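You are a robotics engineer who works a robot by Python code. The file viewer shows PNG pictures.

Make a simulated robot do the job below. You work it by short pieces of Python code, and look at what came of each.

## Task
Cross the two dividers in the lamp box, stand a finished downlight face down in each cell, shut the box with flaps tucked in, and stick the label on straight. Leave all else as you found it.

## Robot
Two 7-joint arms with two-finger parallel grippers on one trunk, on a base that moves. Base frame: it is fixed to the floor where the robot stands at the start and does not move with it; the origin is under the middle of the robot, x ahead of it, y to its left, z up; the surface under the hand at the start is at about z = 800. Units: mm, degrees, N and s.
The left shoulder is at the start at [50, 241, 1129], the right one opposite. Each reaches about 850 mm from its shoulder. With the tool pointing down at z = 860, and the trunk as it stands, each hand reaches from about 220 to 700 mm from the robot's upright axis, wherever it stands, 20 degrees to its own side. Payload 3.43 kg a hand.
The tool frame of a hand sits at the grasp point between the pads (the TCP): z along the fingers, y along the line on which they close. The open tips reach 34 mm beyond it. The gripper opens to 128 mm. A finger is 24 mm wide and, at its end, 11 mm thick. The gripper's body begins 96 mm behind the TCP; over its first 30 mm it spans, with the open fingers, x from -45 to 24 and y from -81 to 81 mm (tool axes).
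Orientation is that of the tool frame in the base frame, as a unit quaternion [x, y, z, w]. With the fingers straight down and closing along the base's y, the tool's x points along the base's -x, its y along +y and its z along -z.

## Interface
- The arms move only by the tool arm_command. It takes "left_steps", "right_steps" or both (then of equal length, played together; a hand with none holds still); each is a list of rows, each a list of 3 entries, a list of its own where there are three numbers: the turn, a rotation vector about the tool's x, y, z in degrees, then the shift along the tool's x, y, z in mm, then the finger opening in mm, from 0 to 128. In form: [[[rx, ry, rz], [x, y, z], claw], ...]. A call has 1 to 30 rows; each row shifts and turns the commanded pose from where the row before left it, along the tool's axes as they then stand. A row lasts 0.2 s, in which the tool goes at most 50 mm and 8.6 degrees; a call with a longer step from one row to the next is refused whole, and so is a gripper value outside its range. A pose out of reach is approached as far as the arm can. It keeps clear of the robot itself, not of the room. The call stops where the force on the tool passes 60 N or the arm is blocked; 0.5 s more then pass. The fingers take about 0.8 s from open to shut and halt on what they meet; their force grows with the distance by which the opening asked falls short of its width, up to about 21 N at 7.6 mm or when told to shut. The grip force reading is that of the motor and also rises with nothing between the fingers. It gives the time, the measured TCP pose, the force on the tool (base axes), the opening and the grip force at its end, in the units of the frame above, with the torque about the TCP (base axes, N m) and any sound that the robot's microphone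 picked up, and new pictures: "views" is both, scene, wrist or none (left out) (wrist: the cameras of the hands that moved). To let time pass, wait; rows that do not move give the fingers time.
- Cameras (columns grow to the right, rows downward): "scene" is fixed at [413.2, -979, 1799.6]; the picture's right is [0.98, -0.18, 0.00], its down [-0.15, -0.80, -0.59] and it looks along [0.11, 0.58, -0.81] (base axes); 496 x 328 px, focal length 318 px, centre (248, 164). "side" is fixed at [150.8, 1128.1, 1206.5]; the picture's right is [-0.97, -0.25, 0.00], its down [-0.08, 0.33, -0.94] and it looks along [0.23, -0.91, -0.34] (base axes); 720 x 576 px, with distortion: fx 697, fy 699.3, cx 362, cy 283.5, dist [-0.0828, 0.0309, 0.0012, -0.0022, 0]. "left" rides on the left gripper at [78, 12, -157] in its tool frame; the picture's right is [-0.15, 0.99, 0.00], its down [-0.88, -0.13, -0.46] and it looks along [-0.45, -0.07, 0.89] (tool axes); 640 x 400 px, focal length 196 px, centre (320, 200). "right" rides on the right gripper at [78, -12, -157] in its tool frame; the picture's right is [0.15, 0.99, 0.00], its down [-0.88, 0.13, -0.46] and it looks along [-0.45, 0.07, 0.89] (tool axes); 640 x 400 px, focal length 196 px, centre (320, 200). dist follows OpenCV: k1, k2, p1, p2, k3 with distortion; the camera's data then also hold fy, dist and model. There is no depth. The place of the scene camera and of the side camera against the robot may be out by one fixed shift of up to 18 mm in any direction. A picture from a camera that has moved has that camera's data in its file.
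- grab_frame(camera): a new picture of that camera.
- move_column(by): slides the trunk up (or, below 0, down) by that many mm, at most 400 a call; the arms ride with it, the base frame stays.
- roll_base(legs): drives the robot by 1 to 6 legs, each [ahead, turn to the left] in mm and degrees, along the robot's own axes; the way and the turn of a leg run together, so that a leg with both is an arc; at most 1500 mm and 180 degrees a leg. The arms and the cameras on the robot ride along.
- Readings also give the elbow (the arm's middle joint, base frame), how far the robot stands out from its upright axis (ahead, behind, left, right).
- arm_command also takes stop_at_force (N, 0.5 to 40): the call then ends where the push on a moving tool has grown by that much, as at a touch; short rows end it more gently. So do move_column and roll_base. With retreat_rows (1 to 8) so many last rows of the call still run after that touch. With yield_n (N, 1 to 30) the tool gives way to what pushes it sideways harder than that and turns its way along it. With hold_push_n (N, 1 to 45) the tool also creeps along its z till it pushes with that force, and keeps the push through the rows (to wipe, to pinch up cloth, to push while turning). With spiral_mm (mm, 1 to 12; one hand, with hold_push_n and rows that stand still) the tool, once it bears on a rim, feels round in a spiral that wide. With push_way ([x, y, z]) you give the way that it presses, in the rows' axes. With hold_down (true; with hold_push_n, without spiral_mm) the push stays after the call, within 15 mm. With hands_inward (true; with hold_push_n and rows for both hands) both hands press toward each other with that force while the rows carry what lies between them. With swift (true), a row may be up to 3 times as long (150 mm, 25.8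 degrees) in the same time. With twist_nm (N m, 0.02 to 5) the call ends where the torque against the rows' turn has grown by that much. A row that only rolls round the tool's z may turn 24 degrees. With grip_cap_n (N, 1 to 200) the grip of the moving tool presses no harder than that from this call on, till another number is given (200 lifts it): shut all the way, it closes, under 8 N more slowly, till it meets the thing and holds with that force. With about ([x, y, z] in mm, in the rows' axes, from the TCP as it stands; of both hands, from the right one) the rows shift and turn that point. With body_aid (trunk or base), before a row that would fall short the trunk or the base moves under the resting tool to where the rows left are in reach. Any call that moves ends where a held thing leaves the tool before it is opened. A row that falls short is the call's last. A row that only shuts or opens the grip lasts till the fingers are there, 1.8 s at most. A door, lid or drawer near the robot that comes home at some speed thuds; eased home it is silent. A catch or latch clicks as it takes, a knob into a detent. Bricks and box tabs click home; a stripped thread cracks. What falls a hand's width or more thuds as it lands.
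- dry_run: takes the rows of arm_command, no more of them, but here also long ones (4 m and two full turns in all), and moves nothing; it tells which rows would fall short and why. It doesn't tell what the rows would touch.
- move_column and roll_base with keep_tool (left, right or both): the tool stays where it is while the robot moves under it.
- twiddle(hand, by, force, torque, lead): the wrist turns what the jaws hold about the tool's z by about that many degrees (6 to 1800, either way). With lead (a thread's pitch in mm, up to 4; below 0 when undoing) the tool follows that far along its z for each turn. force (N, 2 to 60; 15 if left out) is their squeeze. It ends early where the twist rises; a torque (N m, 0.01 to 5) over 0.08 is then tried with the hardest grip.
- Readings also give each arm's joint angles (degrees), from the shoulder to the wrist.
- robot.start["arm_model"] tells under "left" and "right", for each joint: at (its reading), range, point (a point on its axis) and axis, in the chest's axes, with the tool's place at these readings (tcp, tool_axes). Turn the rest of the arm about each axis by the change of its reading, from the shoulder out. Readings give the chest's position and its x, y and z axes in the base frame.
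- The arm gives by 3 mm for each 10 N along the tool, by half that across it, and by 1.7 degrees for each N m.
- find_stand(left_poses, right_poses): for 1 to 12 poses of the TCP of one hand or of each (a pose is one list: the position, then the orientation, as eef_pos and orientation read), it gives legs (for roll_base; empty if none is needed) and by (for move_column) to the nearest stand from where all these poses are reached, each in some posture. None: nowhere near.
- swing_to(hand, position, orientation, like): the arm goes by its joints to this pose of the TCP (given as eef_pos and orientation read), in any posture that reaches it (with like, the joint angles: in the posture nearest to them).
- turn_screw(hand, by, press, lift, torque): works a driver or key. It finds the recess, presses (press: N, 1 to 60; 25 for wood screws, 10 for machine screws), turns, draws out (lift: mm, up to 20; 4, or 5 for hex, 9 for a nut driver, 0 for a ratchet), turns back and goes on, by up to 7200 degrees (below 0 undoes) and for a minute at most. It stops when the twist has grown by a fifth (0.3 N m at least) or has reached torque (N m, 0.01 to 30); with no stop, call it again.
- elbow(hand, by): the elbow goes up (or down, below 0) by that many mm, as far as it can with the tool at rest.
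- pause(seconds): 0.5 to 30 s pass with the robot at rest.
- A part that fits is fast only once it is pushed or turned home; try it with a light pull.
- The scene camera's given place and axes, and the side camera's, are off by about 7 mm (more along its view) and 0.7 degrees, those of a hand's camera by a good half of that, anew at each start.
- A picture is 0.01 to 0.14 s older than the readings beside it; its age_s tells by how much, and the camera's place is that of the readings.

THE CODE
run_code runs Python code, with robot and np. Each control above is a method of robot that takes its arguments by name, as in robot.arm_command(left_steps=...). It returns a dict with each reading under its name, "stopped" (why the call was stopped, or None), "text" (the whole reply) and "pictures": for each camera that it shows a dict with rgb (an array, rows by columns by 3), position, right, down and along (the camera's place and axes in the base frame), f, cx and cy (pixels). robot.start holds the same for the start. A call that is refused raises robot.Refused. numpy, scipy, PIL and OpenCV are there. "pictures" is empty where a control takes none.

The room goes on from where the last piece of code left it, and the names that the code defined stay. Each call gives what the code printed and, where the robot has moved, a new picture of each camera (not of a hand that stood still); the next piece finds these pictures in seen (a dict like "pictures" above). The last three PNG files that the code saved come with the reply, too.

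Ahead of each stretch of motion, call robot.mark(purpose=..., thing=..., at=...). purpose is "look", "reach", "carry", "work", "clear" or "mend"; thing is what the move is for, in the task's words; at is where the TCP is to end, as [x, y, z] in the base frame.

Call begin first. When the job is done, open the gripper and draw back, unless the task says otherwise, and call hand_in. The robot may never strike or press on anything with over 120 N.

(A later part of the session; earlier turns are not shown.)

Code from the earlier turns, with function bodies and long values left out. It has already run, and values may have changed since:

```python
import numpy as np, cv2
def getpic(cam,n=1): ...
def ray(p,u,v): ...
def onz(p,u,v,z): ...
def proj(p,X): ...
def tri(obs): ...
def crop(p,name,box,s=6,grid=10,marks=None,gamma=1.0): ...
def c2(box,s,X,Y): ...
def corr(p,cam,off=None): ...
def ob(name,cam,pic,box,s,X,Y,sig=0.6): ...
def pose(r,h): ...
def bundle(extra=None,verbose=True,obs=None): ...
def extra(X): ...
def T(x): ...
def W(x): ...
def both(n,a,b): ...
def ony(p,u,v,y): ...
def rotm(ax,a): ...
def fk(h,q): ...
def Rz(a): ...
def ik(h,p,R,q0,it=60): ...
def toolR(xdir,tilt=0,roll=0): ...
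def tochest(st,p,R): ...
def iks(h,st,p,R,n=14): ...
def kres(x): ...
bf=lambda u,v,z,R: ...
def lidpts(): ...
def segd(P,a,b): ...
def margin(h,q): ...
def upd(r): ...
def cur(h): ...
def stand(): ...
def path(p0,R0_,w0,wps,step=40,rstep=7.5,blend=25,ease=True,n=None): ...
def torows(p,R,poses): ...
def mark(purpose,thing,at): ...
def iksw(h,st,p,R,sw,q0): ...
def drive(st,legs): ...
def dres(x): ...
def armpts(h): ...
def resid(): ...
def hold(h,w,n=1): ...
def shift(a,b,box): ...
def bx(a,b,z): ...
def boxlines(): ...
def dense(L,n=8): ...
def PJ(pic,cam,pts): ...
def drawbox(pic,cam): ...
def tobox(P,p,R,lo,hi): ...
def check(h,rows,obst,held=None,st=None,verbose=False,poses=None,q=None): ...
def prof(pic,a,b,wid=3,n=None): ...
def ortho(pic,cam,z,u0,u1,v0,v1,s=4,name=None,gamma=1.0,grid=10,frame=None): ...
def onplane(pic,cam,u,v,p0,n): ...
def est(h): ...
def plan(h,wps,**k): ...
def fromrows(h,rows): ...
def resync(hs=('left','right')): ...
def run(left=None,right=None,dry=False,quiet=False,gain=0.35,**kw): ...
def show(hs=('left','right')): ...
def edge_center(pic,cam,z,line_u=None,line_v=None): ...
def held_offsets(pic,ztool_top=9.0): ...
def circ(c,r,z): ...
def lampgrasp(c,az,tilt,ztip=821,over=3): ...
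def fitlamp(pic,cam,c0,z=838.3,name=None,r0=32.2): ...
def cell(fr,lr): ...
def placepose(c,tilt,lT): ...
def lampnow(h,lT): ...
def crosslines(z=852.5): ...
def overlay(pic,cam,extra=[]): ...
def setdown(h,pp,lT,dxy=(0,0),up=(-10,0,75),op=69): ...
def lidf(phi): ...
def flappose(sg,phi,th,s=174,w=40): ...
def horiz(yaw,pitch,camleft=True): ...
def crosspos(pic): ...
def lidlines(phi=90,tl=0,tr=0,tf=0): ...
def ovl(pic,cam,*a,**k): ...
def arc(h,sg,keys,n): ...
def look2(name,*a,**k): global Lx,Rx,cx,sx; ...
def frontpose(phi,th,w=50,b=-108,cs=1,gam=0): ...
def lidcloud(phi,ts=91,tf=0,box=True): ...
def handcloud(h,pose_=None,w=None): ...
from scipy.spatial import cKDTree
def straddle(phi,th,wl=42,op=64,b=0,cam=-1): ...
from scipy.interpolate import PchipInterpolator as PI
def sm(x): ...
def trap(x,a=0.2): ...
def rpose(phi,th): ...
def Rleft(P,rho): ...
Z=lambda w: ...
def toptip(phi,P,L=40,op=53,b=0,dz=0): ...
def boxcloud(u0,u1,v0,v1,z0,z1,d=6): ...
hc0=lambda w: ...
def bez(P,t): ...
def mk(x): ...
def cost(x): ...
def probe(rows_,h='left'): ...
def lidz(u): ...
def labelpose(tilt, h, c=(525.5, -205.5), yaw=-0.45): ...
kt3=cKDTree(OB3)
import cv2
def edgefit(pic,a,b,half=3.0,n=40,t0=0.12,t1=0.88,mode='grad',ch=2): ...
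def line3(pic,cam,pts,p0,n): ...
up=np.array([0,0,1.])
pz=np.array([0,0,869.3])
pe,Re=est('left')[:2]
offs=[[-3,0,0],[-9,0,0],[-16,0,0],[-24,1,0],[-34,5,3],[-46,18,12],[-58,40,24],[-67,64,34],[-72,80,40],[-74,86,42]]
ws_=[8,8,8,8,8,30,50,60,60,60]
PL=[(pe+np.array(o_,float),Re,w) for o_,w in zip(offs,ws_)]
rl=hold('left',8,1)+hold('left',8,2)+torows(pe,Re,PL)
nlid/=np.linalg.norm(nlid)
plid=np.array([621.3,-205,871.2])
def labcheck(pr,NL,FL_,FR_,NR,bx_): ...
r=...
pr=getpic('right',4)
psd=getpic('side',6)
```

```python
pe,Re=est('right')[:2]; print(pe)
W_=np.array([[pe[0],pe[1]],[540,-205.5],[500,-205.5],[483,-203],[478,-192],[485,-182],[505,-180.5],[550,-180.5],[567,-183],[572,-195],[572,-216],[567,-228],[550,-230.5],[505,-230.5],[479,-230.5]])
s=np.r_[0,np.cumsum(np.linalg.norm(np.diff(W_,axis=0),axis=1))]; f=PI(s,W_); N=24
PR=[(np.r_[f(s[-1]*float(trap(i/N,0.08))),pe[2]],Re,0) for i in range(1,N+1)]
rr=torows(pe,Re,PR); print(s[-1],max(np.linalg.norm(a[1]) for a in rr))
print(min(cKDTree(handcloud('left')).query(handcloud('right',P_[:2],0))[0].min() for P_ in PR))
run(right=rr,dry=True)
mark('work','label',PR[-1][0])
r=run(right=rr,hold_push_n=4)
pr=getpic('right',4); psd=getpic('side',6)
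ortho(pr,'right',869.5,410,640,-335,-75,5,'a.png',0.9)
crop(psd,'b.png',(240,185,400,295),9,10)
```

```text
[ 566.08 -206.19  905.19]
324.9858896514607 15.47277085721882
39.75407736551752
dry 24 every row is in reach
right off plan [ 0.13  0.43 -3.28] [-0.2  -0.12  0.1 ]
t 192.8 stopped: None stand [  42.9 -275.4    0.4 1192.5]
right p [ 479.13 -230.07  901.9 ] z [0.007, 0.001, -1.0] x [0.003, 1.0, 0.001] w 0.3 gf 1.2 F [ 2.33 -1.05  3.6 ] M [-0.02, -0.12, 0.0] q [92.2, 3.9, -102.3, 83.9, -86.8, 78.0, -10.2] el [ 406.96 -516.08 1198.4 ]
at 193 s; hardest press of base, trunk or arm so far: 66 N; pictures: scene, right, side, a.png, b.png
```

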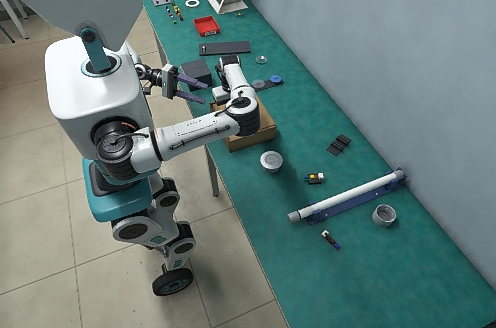

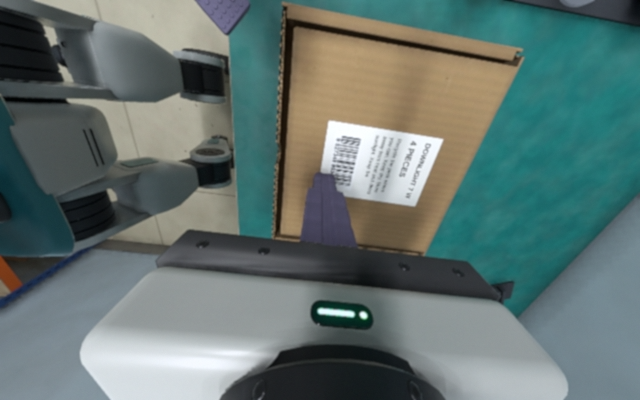

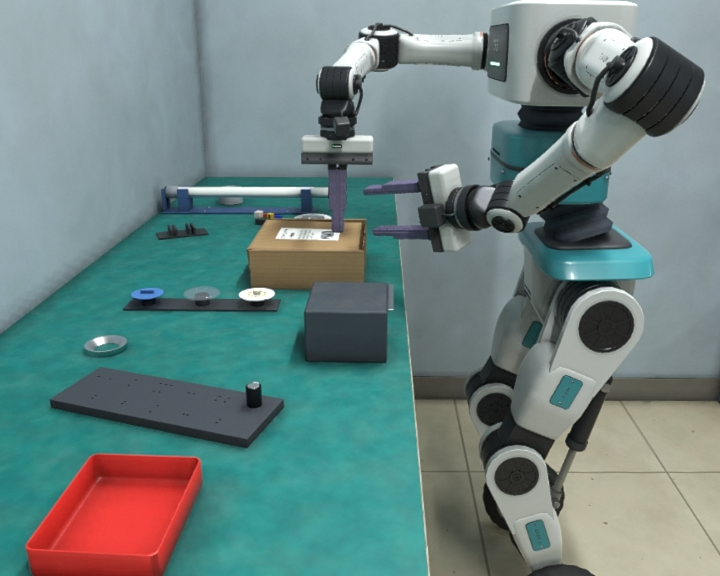

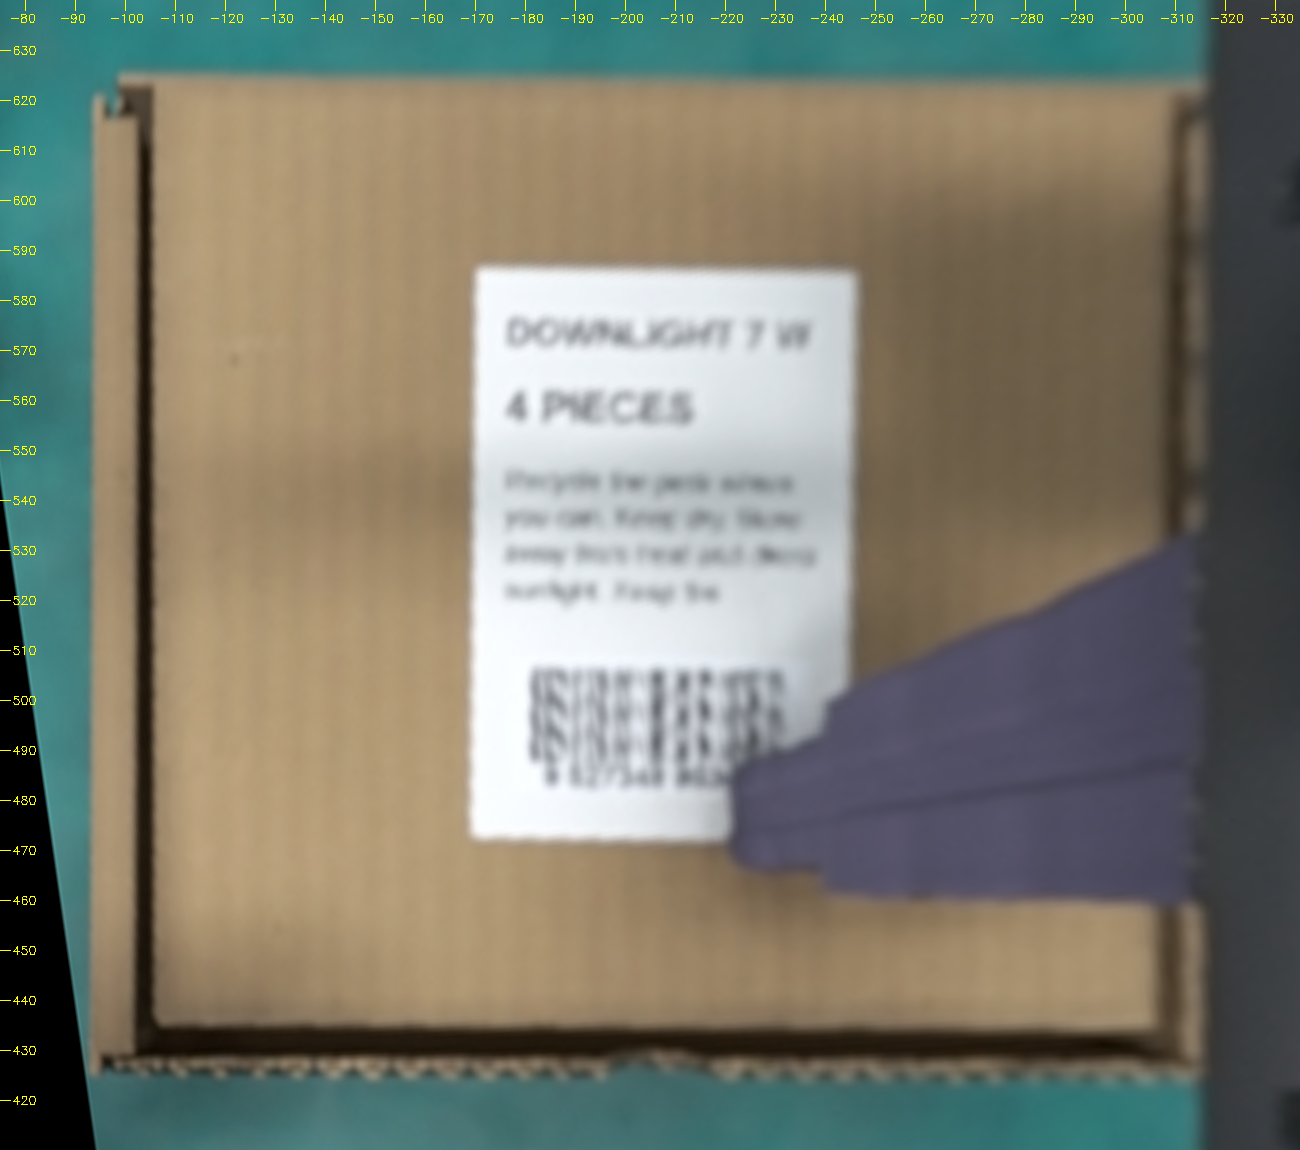

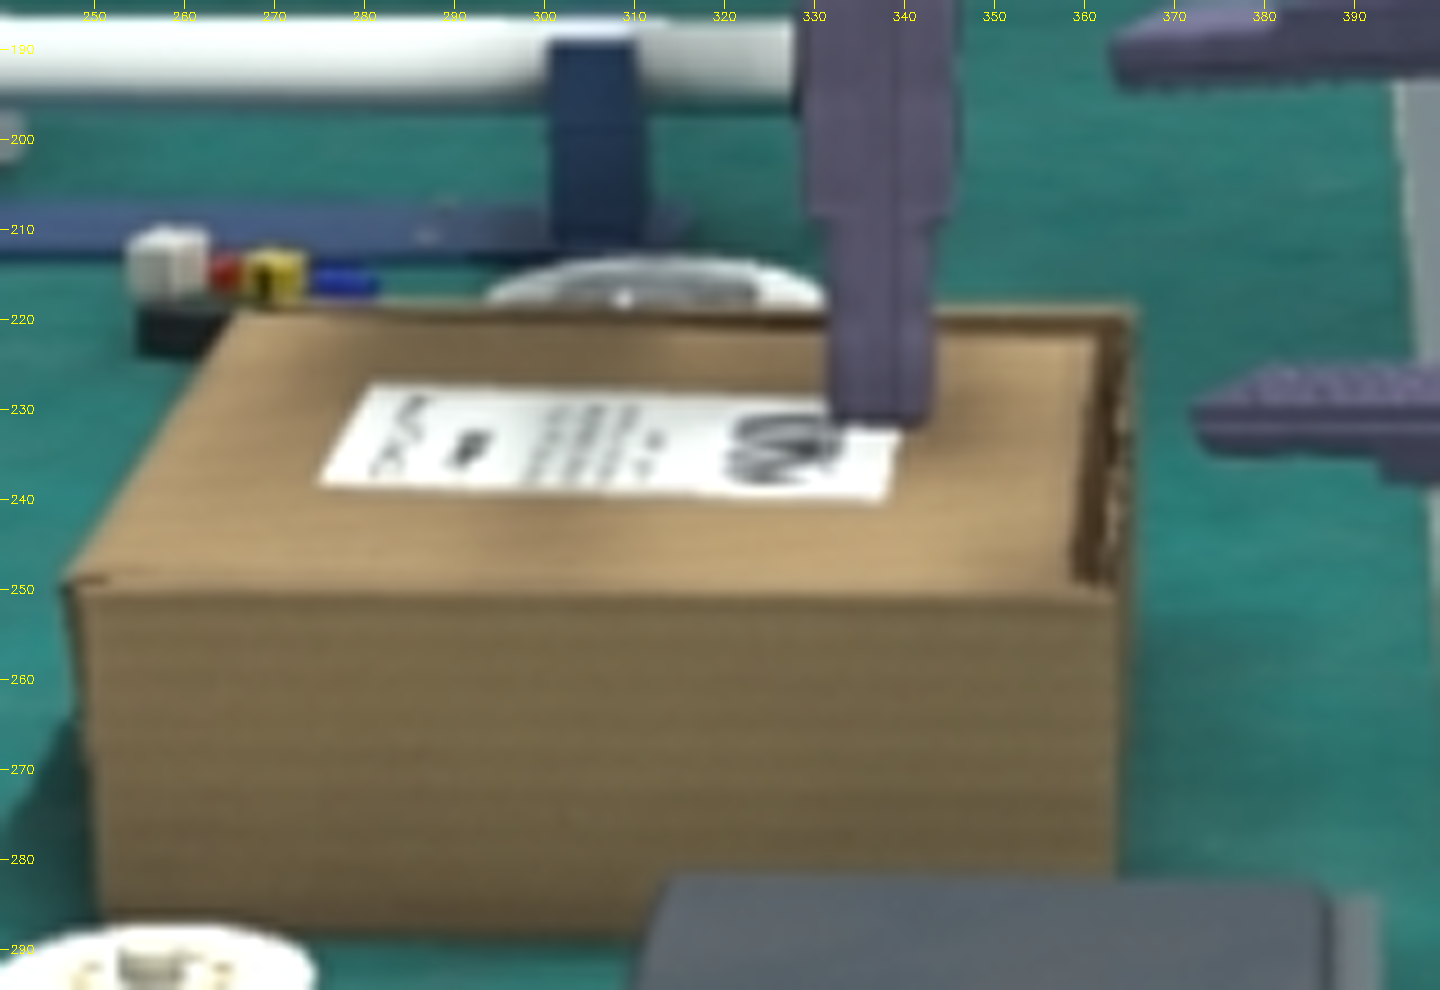

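```python
psd=getpic('side',12); pl=getpic('left',4); pr=getpic('right',6)
crop(psd,'a.png',(235,210,290,298),14,5,gamma=0.7)
crop(pr,'b.png',(470,30,540,100),16,5,gamma=0.7)
crop(pl,'c.png',(310,30,440,240),6,10,gamma=0.7)
```

```text
at 193 s; hardest press of base, trunk or arm so far: 66 N; pictures: a.png, b.png, c.png
```

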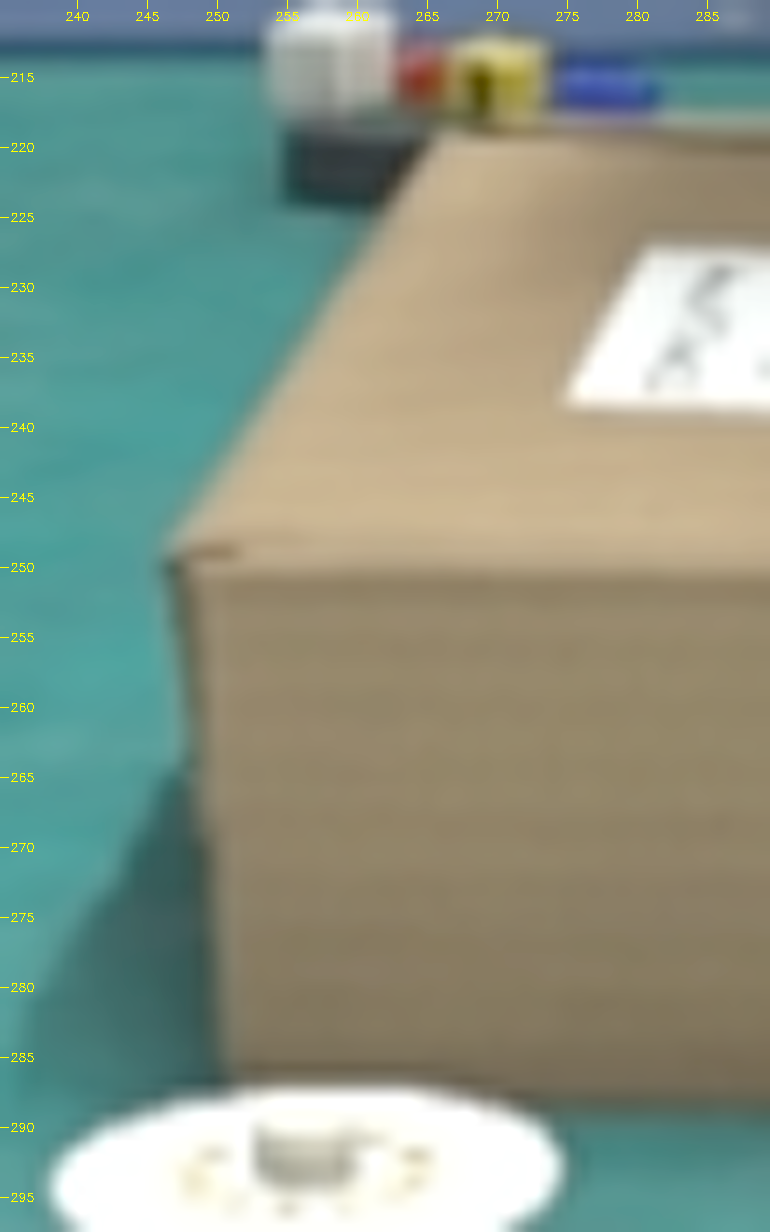

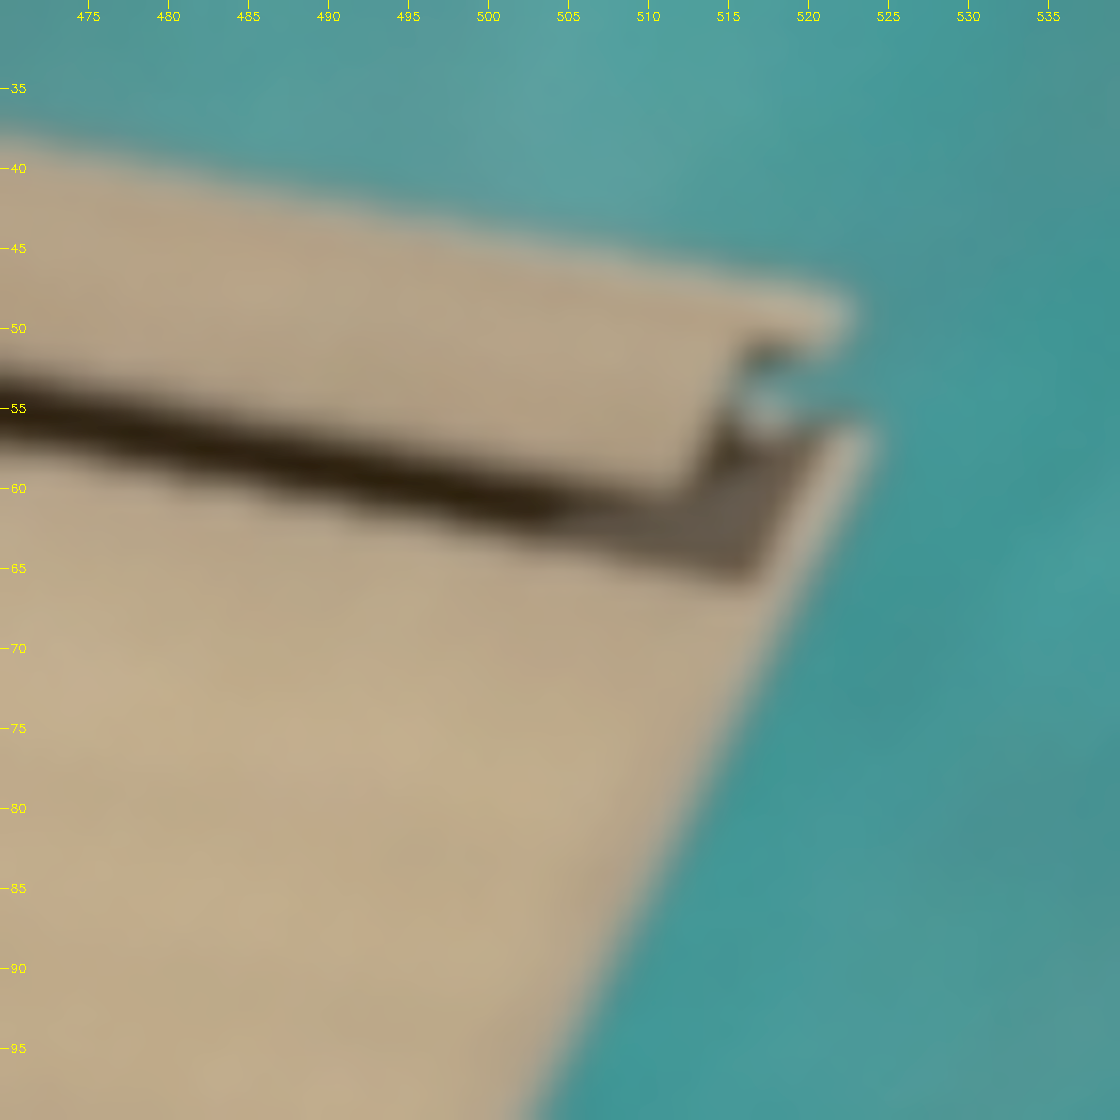

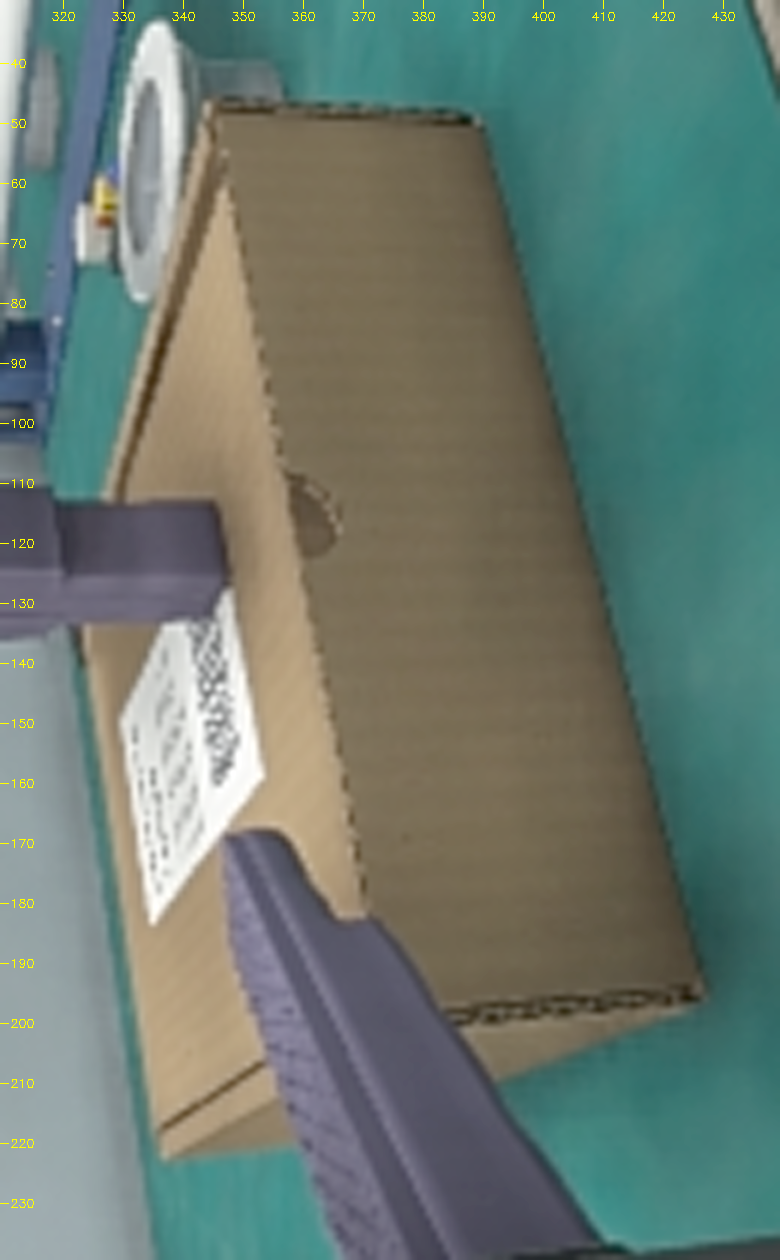

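```python
resync()
mark('mend','lid of the box',cur('right')[0]+[-10,0,0])
rr=hold('right',0,3)+[[[0,0,0],[0,-d,0],0] for d in (2,3,3,2.5,1.5)]+hold('right',0,2)
r=run(right=rr,hold_push_n=14)
print([l for l in r['text'].split('\n') if not l.startswith(('left_','right_'))][:3])
pr=getpic('right',4); psd=getpic('side',8)
ortho(pr,'right',869.5,410,640,-335,-75,5,'a.png',0.9)
crop(psd,'b.png',(240,185,400,295),9,10)
```

```text
right off plan [3.65 0.24 0.19] [-0.84  0.23  0.09]
t 195.0 stopped: None stand [  42.8 -275.6    0.4 1192.5]
right p [ 470.78 -229.8   902.  ] z [0.022, 0.005, -1.0] x [0.004, 1.0, 0.005] w 0.3 gf 1.5 F [ 8.9  -1.01 13.9 ] M [-0.02, -0.33, 0.0] q [92.5, 4.4, -102.5, 86.6, -87.9, 77.5, -7.7] el [ 404.55 -518.09 1199.6 ]
['t: 195.0', "right joints allow a turn about the tool's z of: [180.0, -160.0]", 'trunk travel left (down, up): [-363.0, 39.0]']
at 195 s; hardest press of base, trunk or arm so far: 66 N; pictures: scene, right, side, a.png, b.png
```

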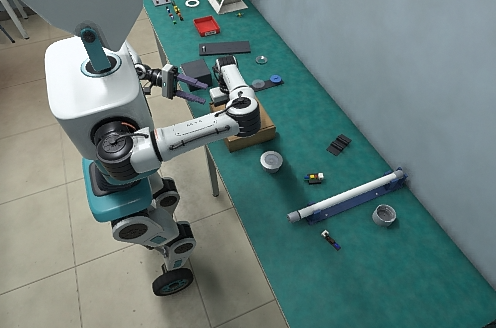

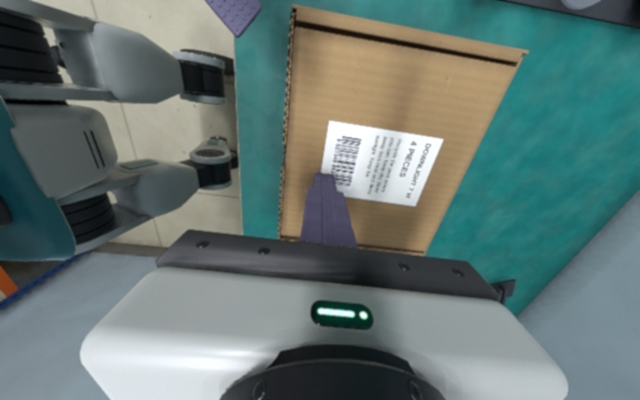

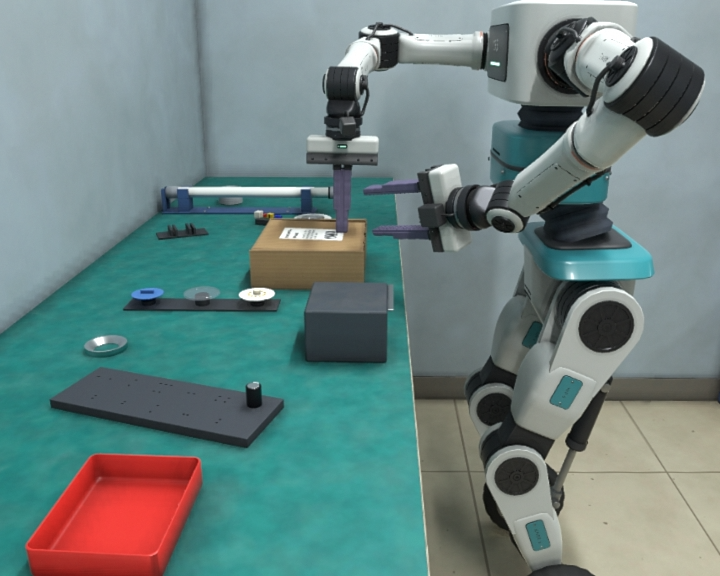

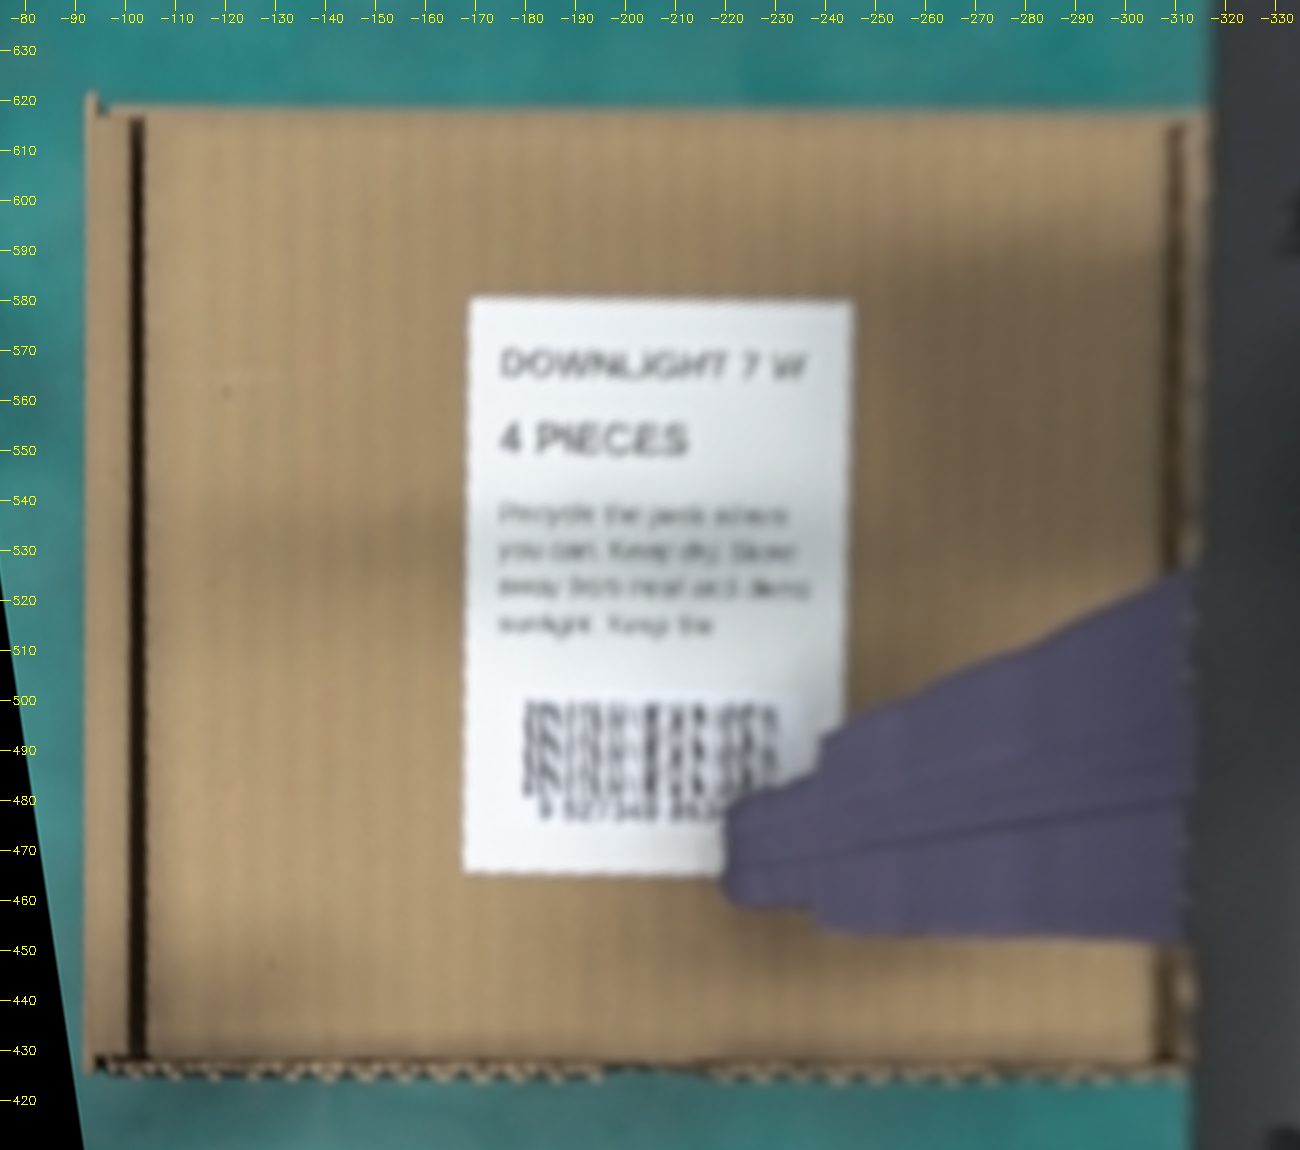

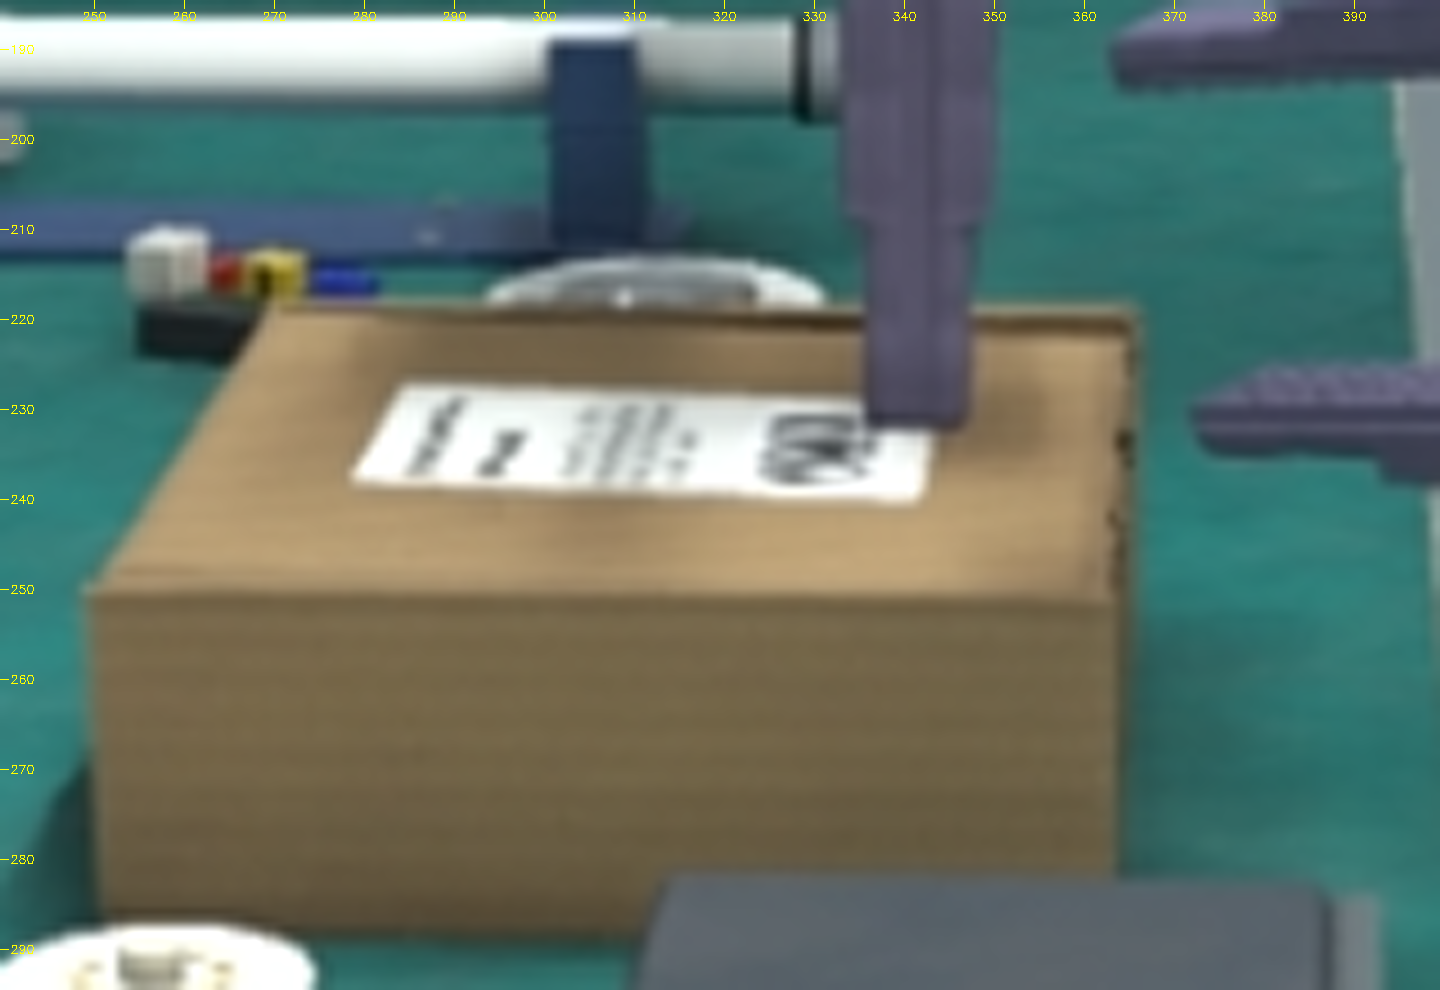

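```python
pe,Re=est('right')[:2]
offs=[[0,0,4],[0,0,12],[0,-4,28],[0,-18,52],[0,-38,76],[0,-54,92],[0,-60,98]]
ws_=[0,0,0,30,60,60,60]
PR=[(pe+np.array(o_,float),Re,w) for o_,w in zip(offs,ws_)]
rr=torows(pe,Re,PR)
print([round(float(cKDTree(handcloud('left')).query(handcloud('right',P_[:2],P_[2]))[0].min())) for P_ in PR])
mark('clear','lamp box',PR[-1][0])
r=run(right=rr)
pr=getpic('right',5); psd=getpic('side',10); pl=getpic('left',4)
ortho(pr,'right',869.5,410,640,-335,-75,5,'a.png',0.9)
crop(psd,'b.png',(240,195,390,295),10,10)
crop(pl,'c.png',(310,30,440,240),6,10,gamma=0.7)
```

```text
[66, 73, 89, 115, 134, 150, 156]
right off plan [-0.59  0.2  -6.48] [ 0.78 -0.03 -0.1 ]
t 197.0 stopped: None stand [  42.9 -275.4    0.4 1192.5]
right p [ 467.82 -289.75  993.4 ] z [-0.001, 0.002, -1.0] x [0.001, 1.0, 0.002] w 59.7 gf 0.0 F [0.18 0.78 0.6 ] M [-0.02, 0.02, 0.0] q [101.0, 16.1, -96.0, 96.0, -79.8, 86.0, -10.6] el [ 393.63 -580.53 1247.8 ]
at 197 s; hardest press of base, trunk or arm so far: 66 N; pictures: scene, right, side, a.png, b.png, c.png
```

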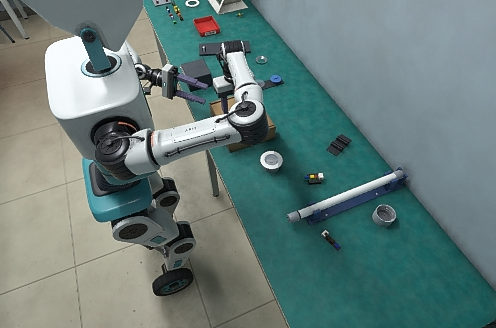

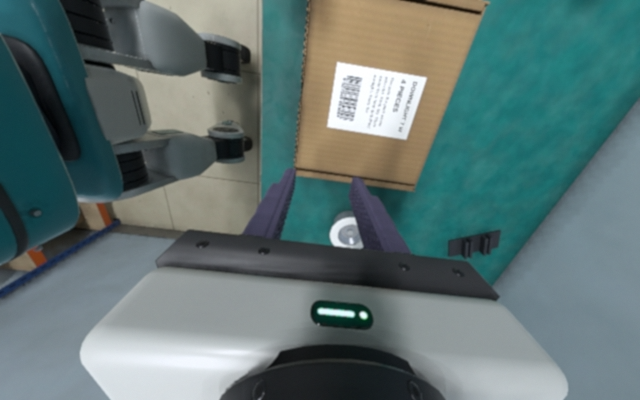

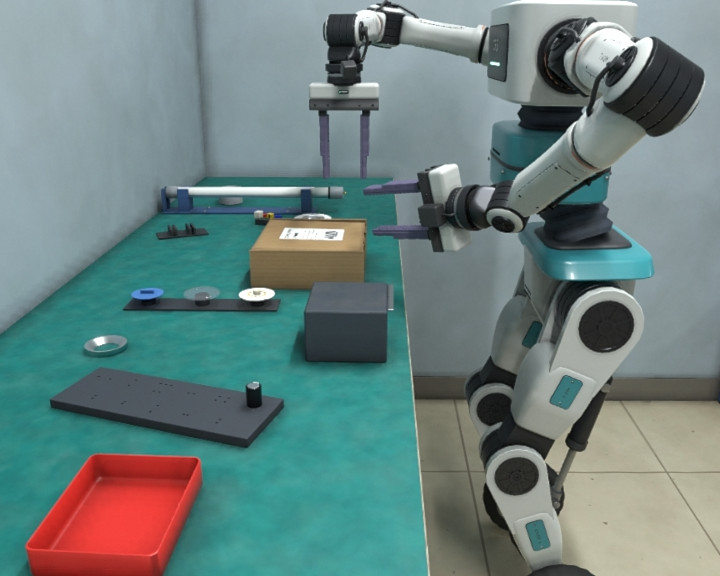

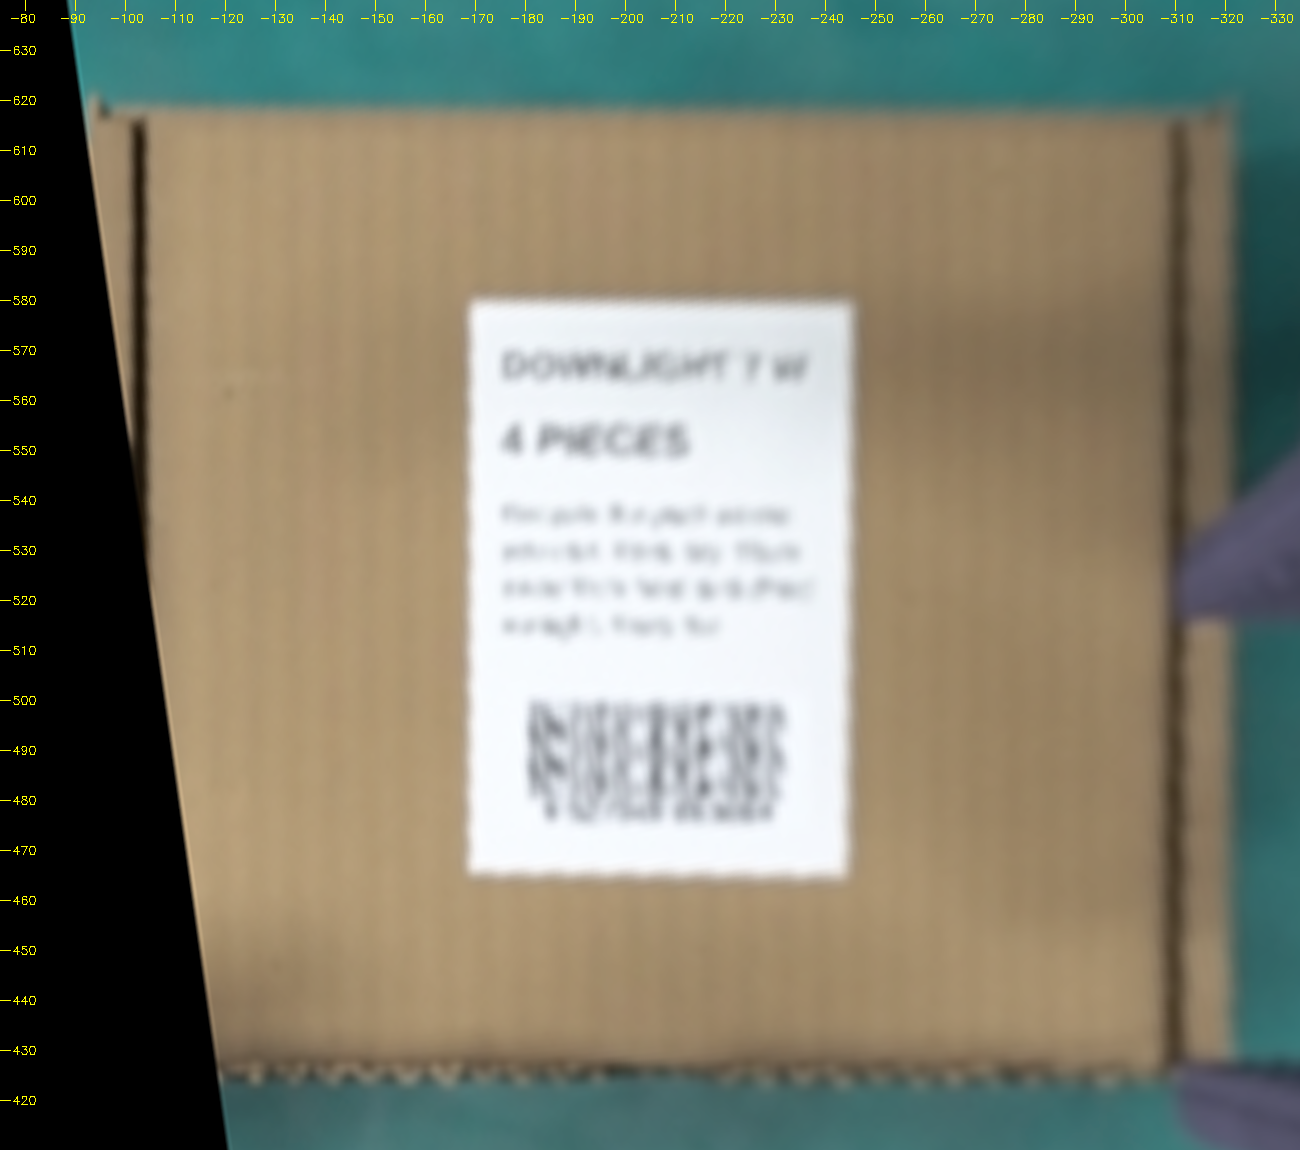

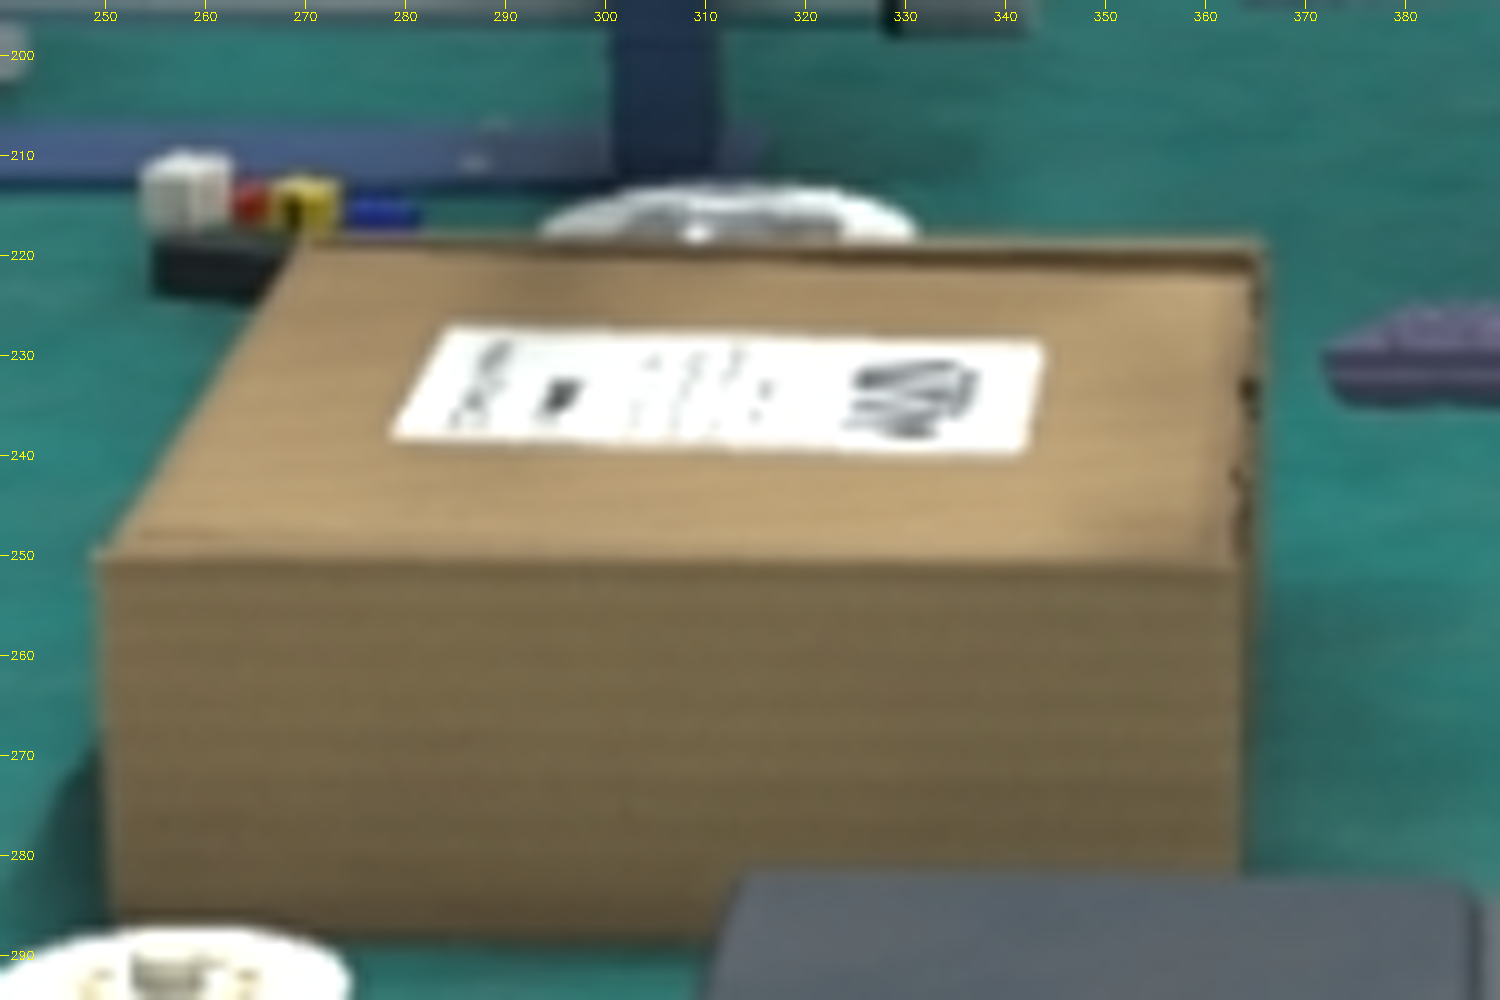

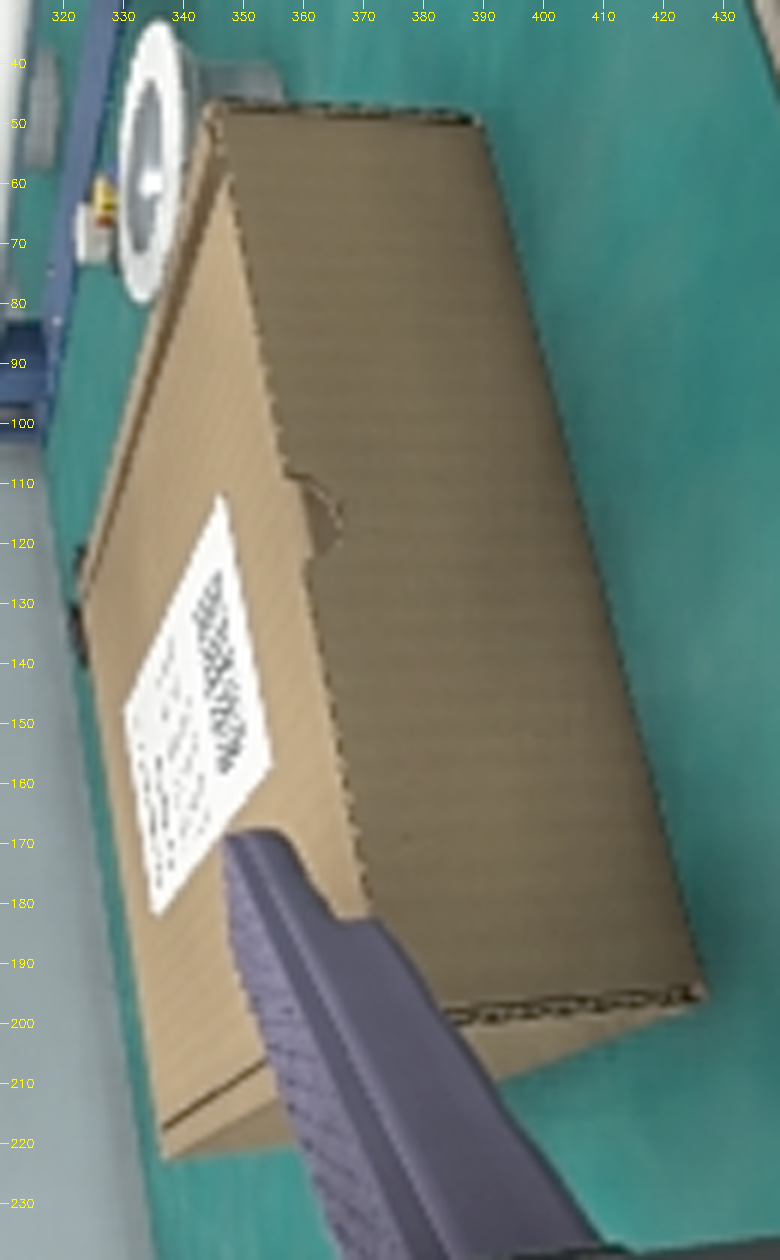

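```python
pe,Re=est('left')[:2]
tg=pe+[-32,70,8]
rl=plan('left',[(tg,Re,60)],step=28)
print(kt3.query(handcloud('left',(tg,Re),60))[0].min()); run(left=rl,dry=True)
mark('clear','lamp box',tg)
r=run(left=rl)
r=robot.pause(seconds=4); upd(r)
pr2=getpic('right',5); psd2=getpic('side',10); psc2=getpic('scene',8)
def lab_corners(pic):
    m=(pic['rgb'][...,2]>200).astype(np.uint8); m[:, :310]=0; m[150:]=0; m[:,440:]=0
    c=max(cv2.findContours(m,cv2.RETR_EXTERNAL,cv2.CHAIN_APPROX_NONE)[0],key=cv2.contourArea)
    return cv2.approxPolyDP(c,4,True)[:,0]
cs_=lab_corners(pr2); print(cs_.tolist())
for i in range(len(cs_)): print('label edge',line3(pr2,'right',edgefit(pr2,cs_[i],cs_[(i+1)%len(cs_)]),plid,nlid))
a,b=PJ(pr2,'right',np.array([[618.5,-110,869.3],[618,-305,869.3]])); print('box back',line3(pr2,'right',edgefit(pr2,a,b,ch=0),pz,up))
a,b=PJ(pr2,'right',np.array([[435,-321,869.3],[510,-321.3,869.3]])); print('box right',line3(pr2,'right',edgefit(pr2,a,b,ch=0),pz,up))
from PIL import Image
s0=robot.start['pictures']
A=np.hstack([s0['side']['rgb'],psd2['rgb'].astype(np.uint8)]); Image.fromarray(A).save('a.png')
B=np.vstack([s0['scene']['rgb'],psc2['rgb'].astype(np.uint8)]); Image.fromarray(B).resize((496*2,656*2),Image.LANCZOS).save('c.png')
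crop(psd2,'b.png',(240,195,390,295),10,10)
```

```text
78.71276924137396
dry 5 every row is in reach
left off plan [-0.92 -1.42 -1.3 ] [0. 0. 0.]
t 198.4 stopped: None stand [  42.9 -275.4    0.4 1192.5]
left p [355.33 -21.67 948.7 ] z [0.748, -0.64, -0.177] x [-0.624, -0.769, 0.14] w 59.9 gf 0.0 F [ 0.37 -0.19  0.3 ] M [0.01, 0.0, 0.02] q [33.4, 102.3, -98.5, 134.6, -117.9, -40.8, -96.0] el [  62.65  273.11 1230.5 ]
[[337, 62], [328, 126], [405, 138], [426, 78]]
label edge (array([ 465.1, -204.3,  867.7]), np.float64(-0.49), np.float64(0.05))
label edge (array([ 521.7, -245. ,  869. ]), np.float64(-0.35), np.float64(0.03))
label edge (array([ 579.5, -205.3,  870.3]), np.float64(-0.44), np.float64(0.02))
label edge (array([ 521.8, -168.6,  869. ]), np.float64(-0.36), np.float64(0.03))
box back (array([ 618.6, -194.6,  869.3]), np.float64(-0.29), np.float64(0.04))
box right (array([ 472.3, -321.1,  869.3]), np.float64(-0.03), np.float64(0.04))
at 202 s; hardest press of base, trunk or arm so far: 66 N; pictures: scene, left, side, a.png, c.png, b.png
```

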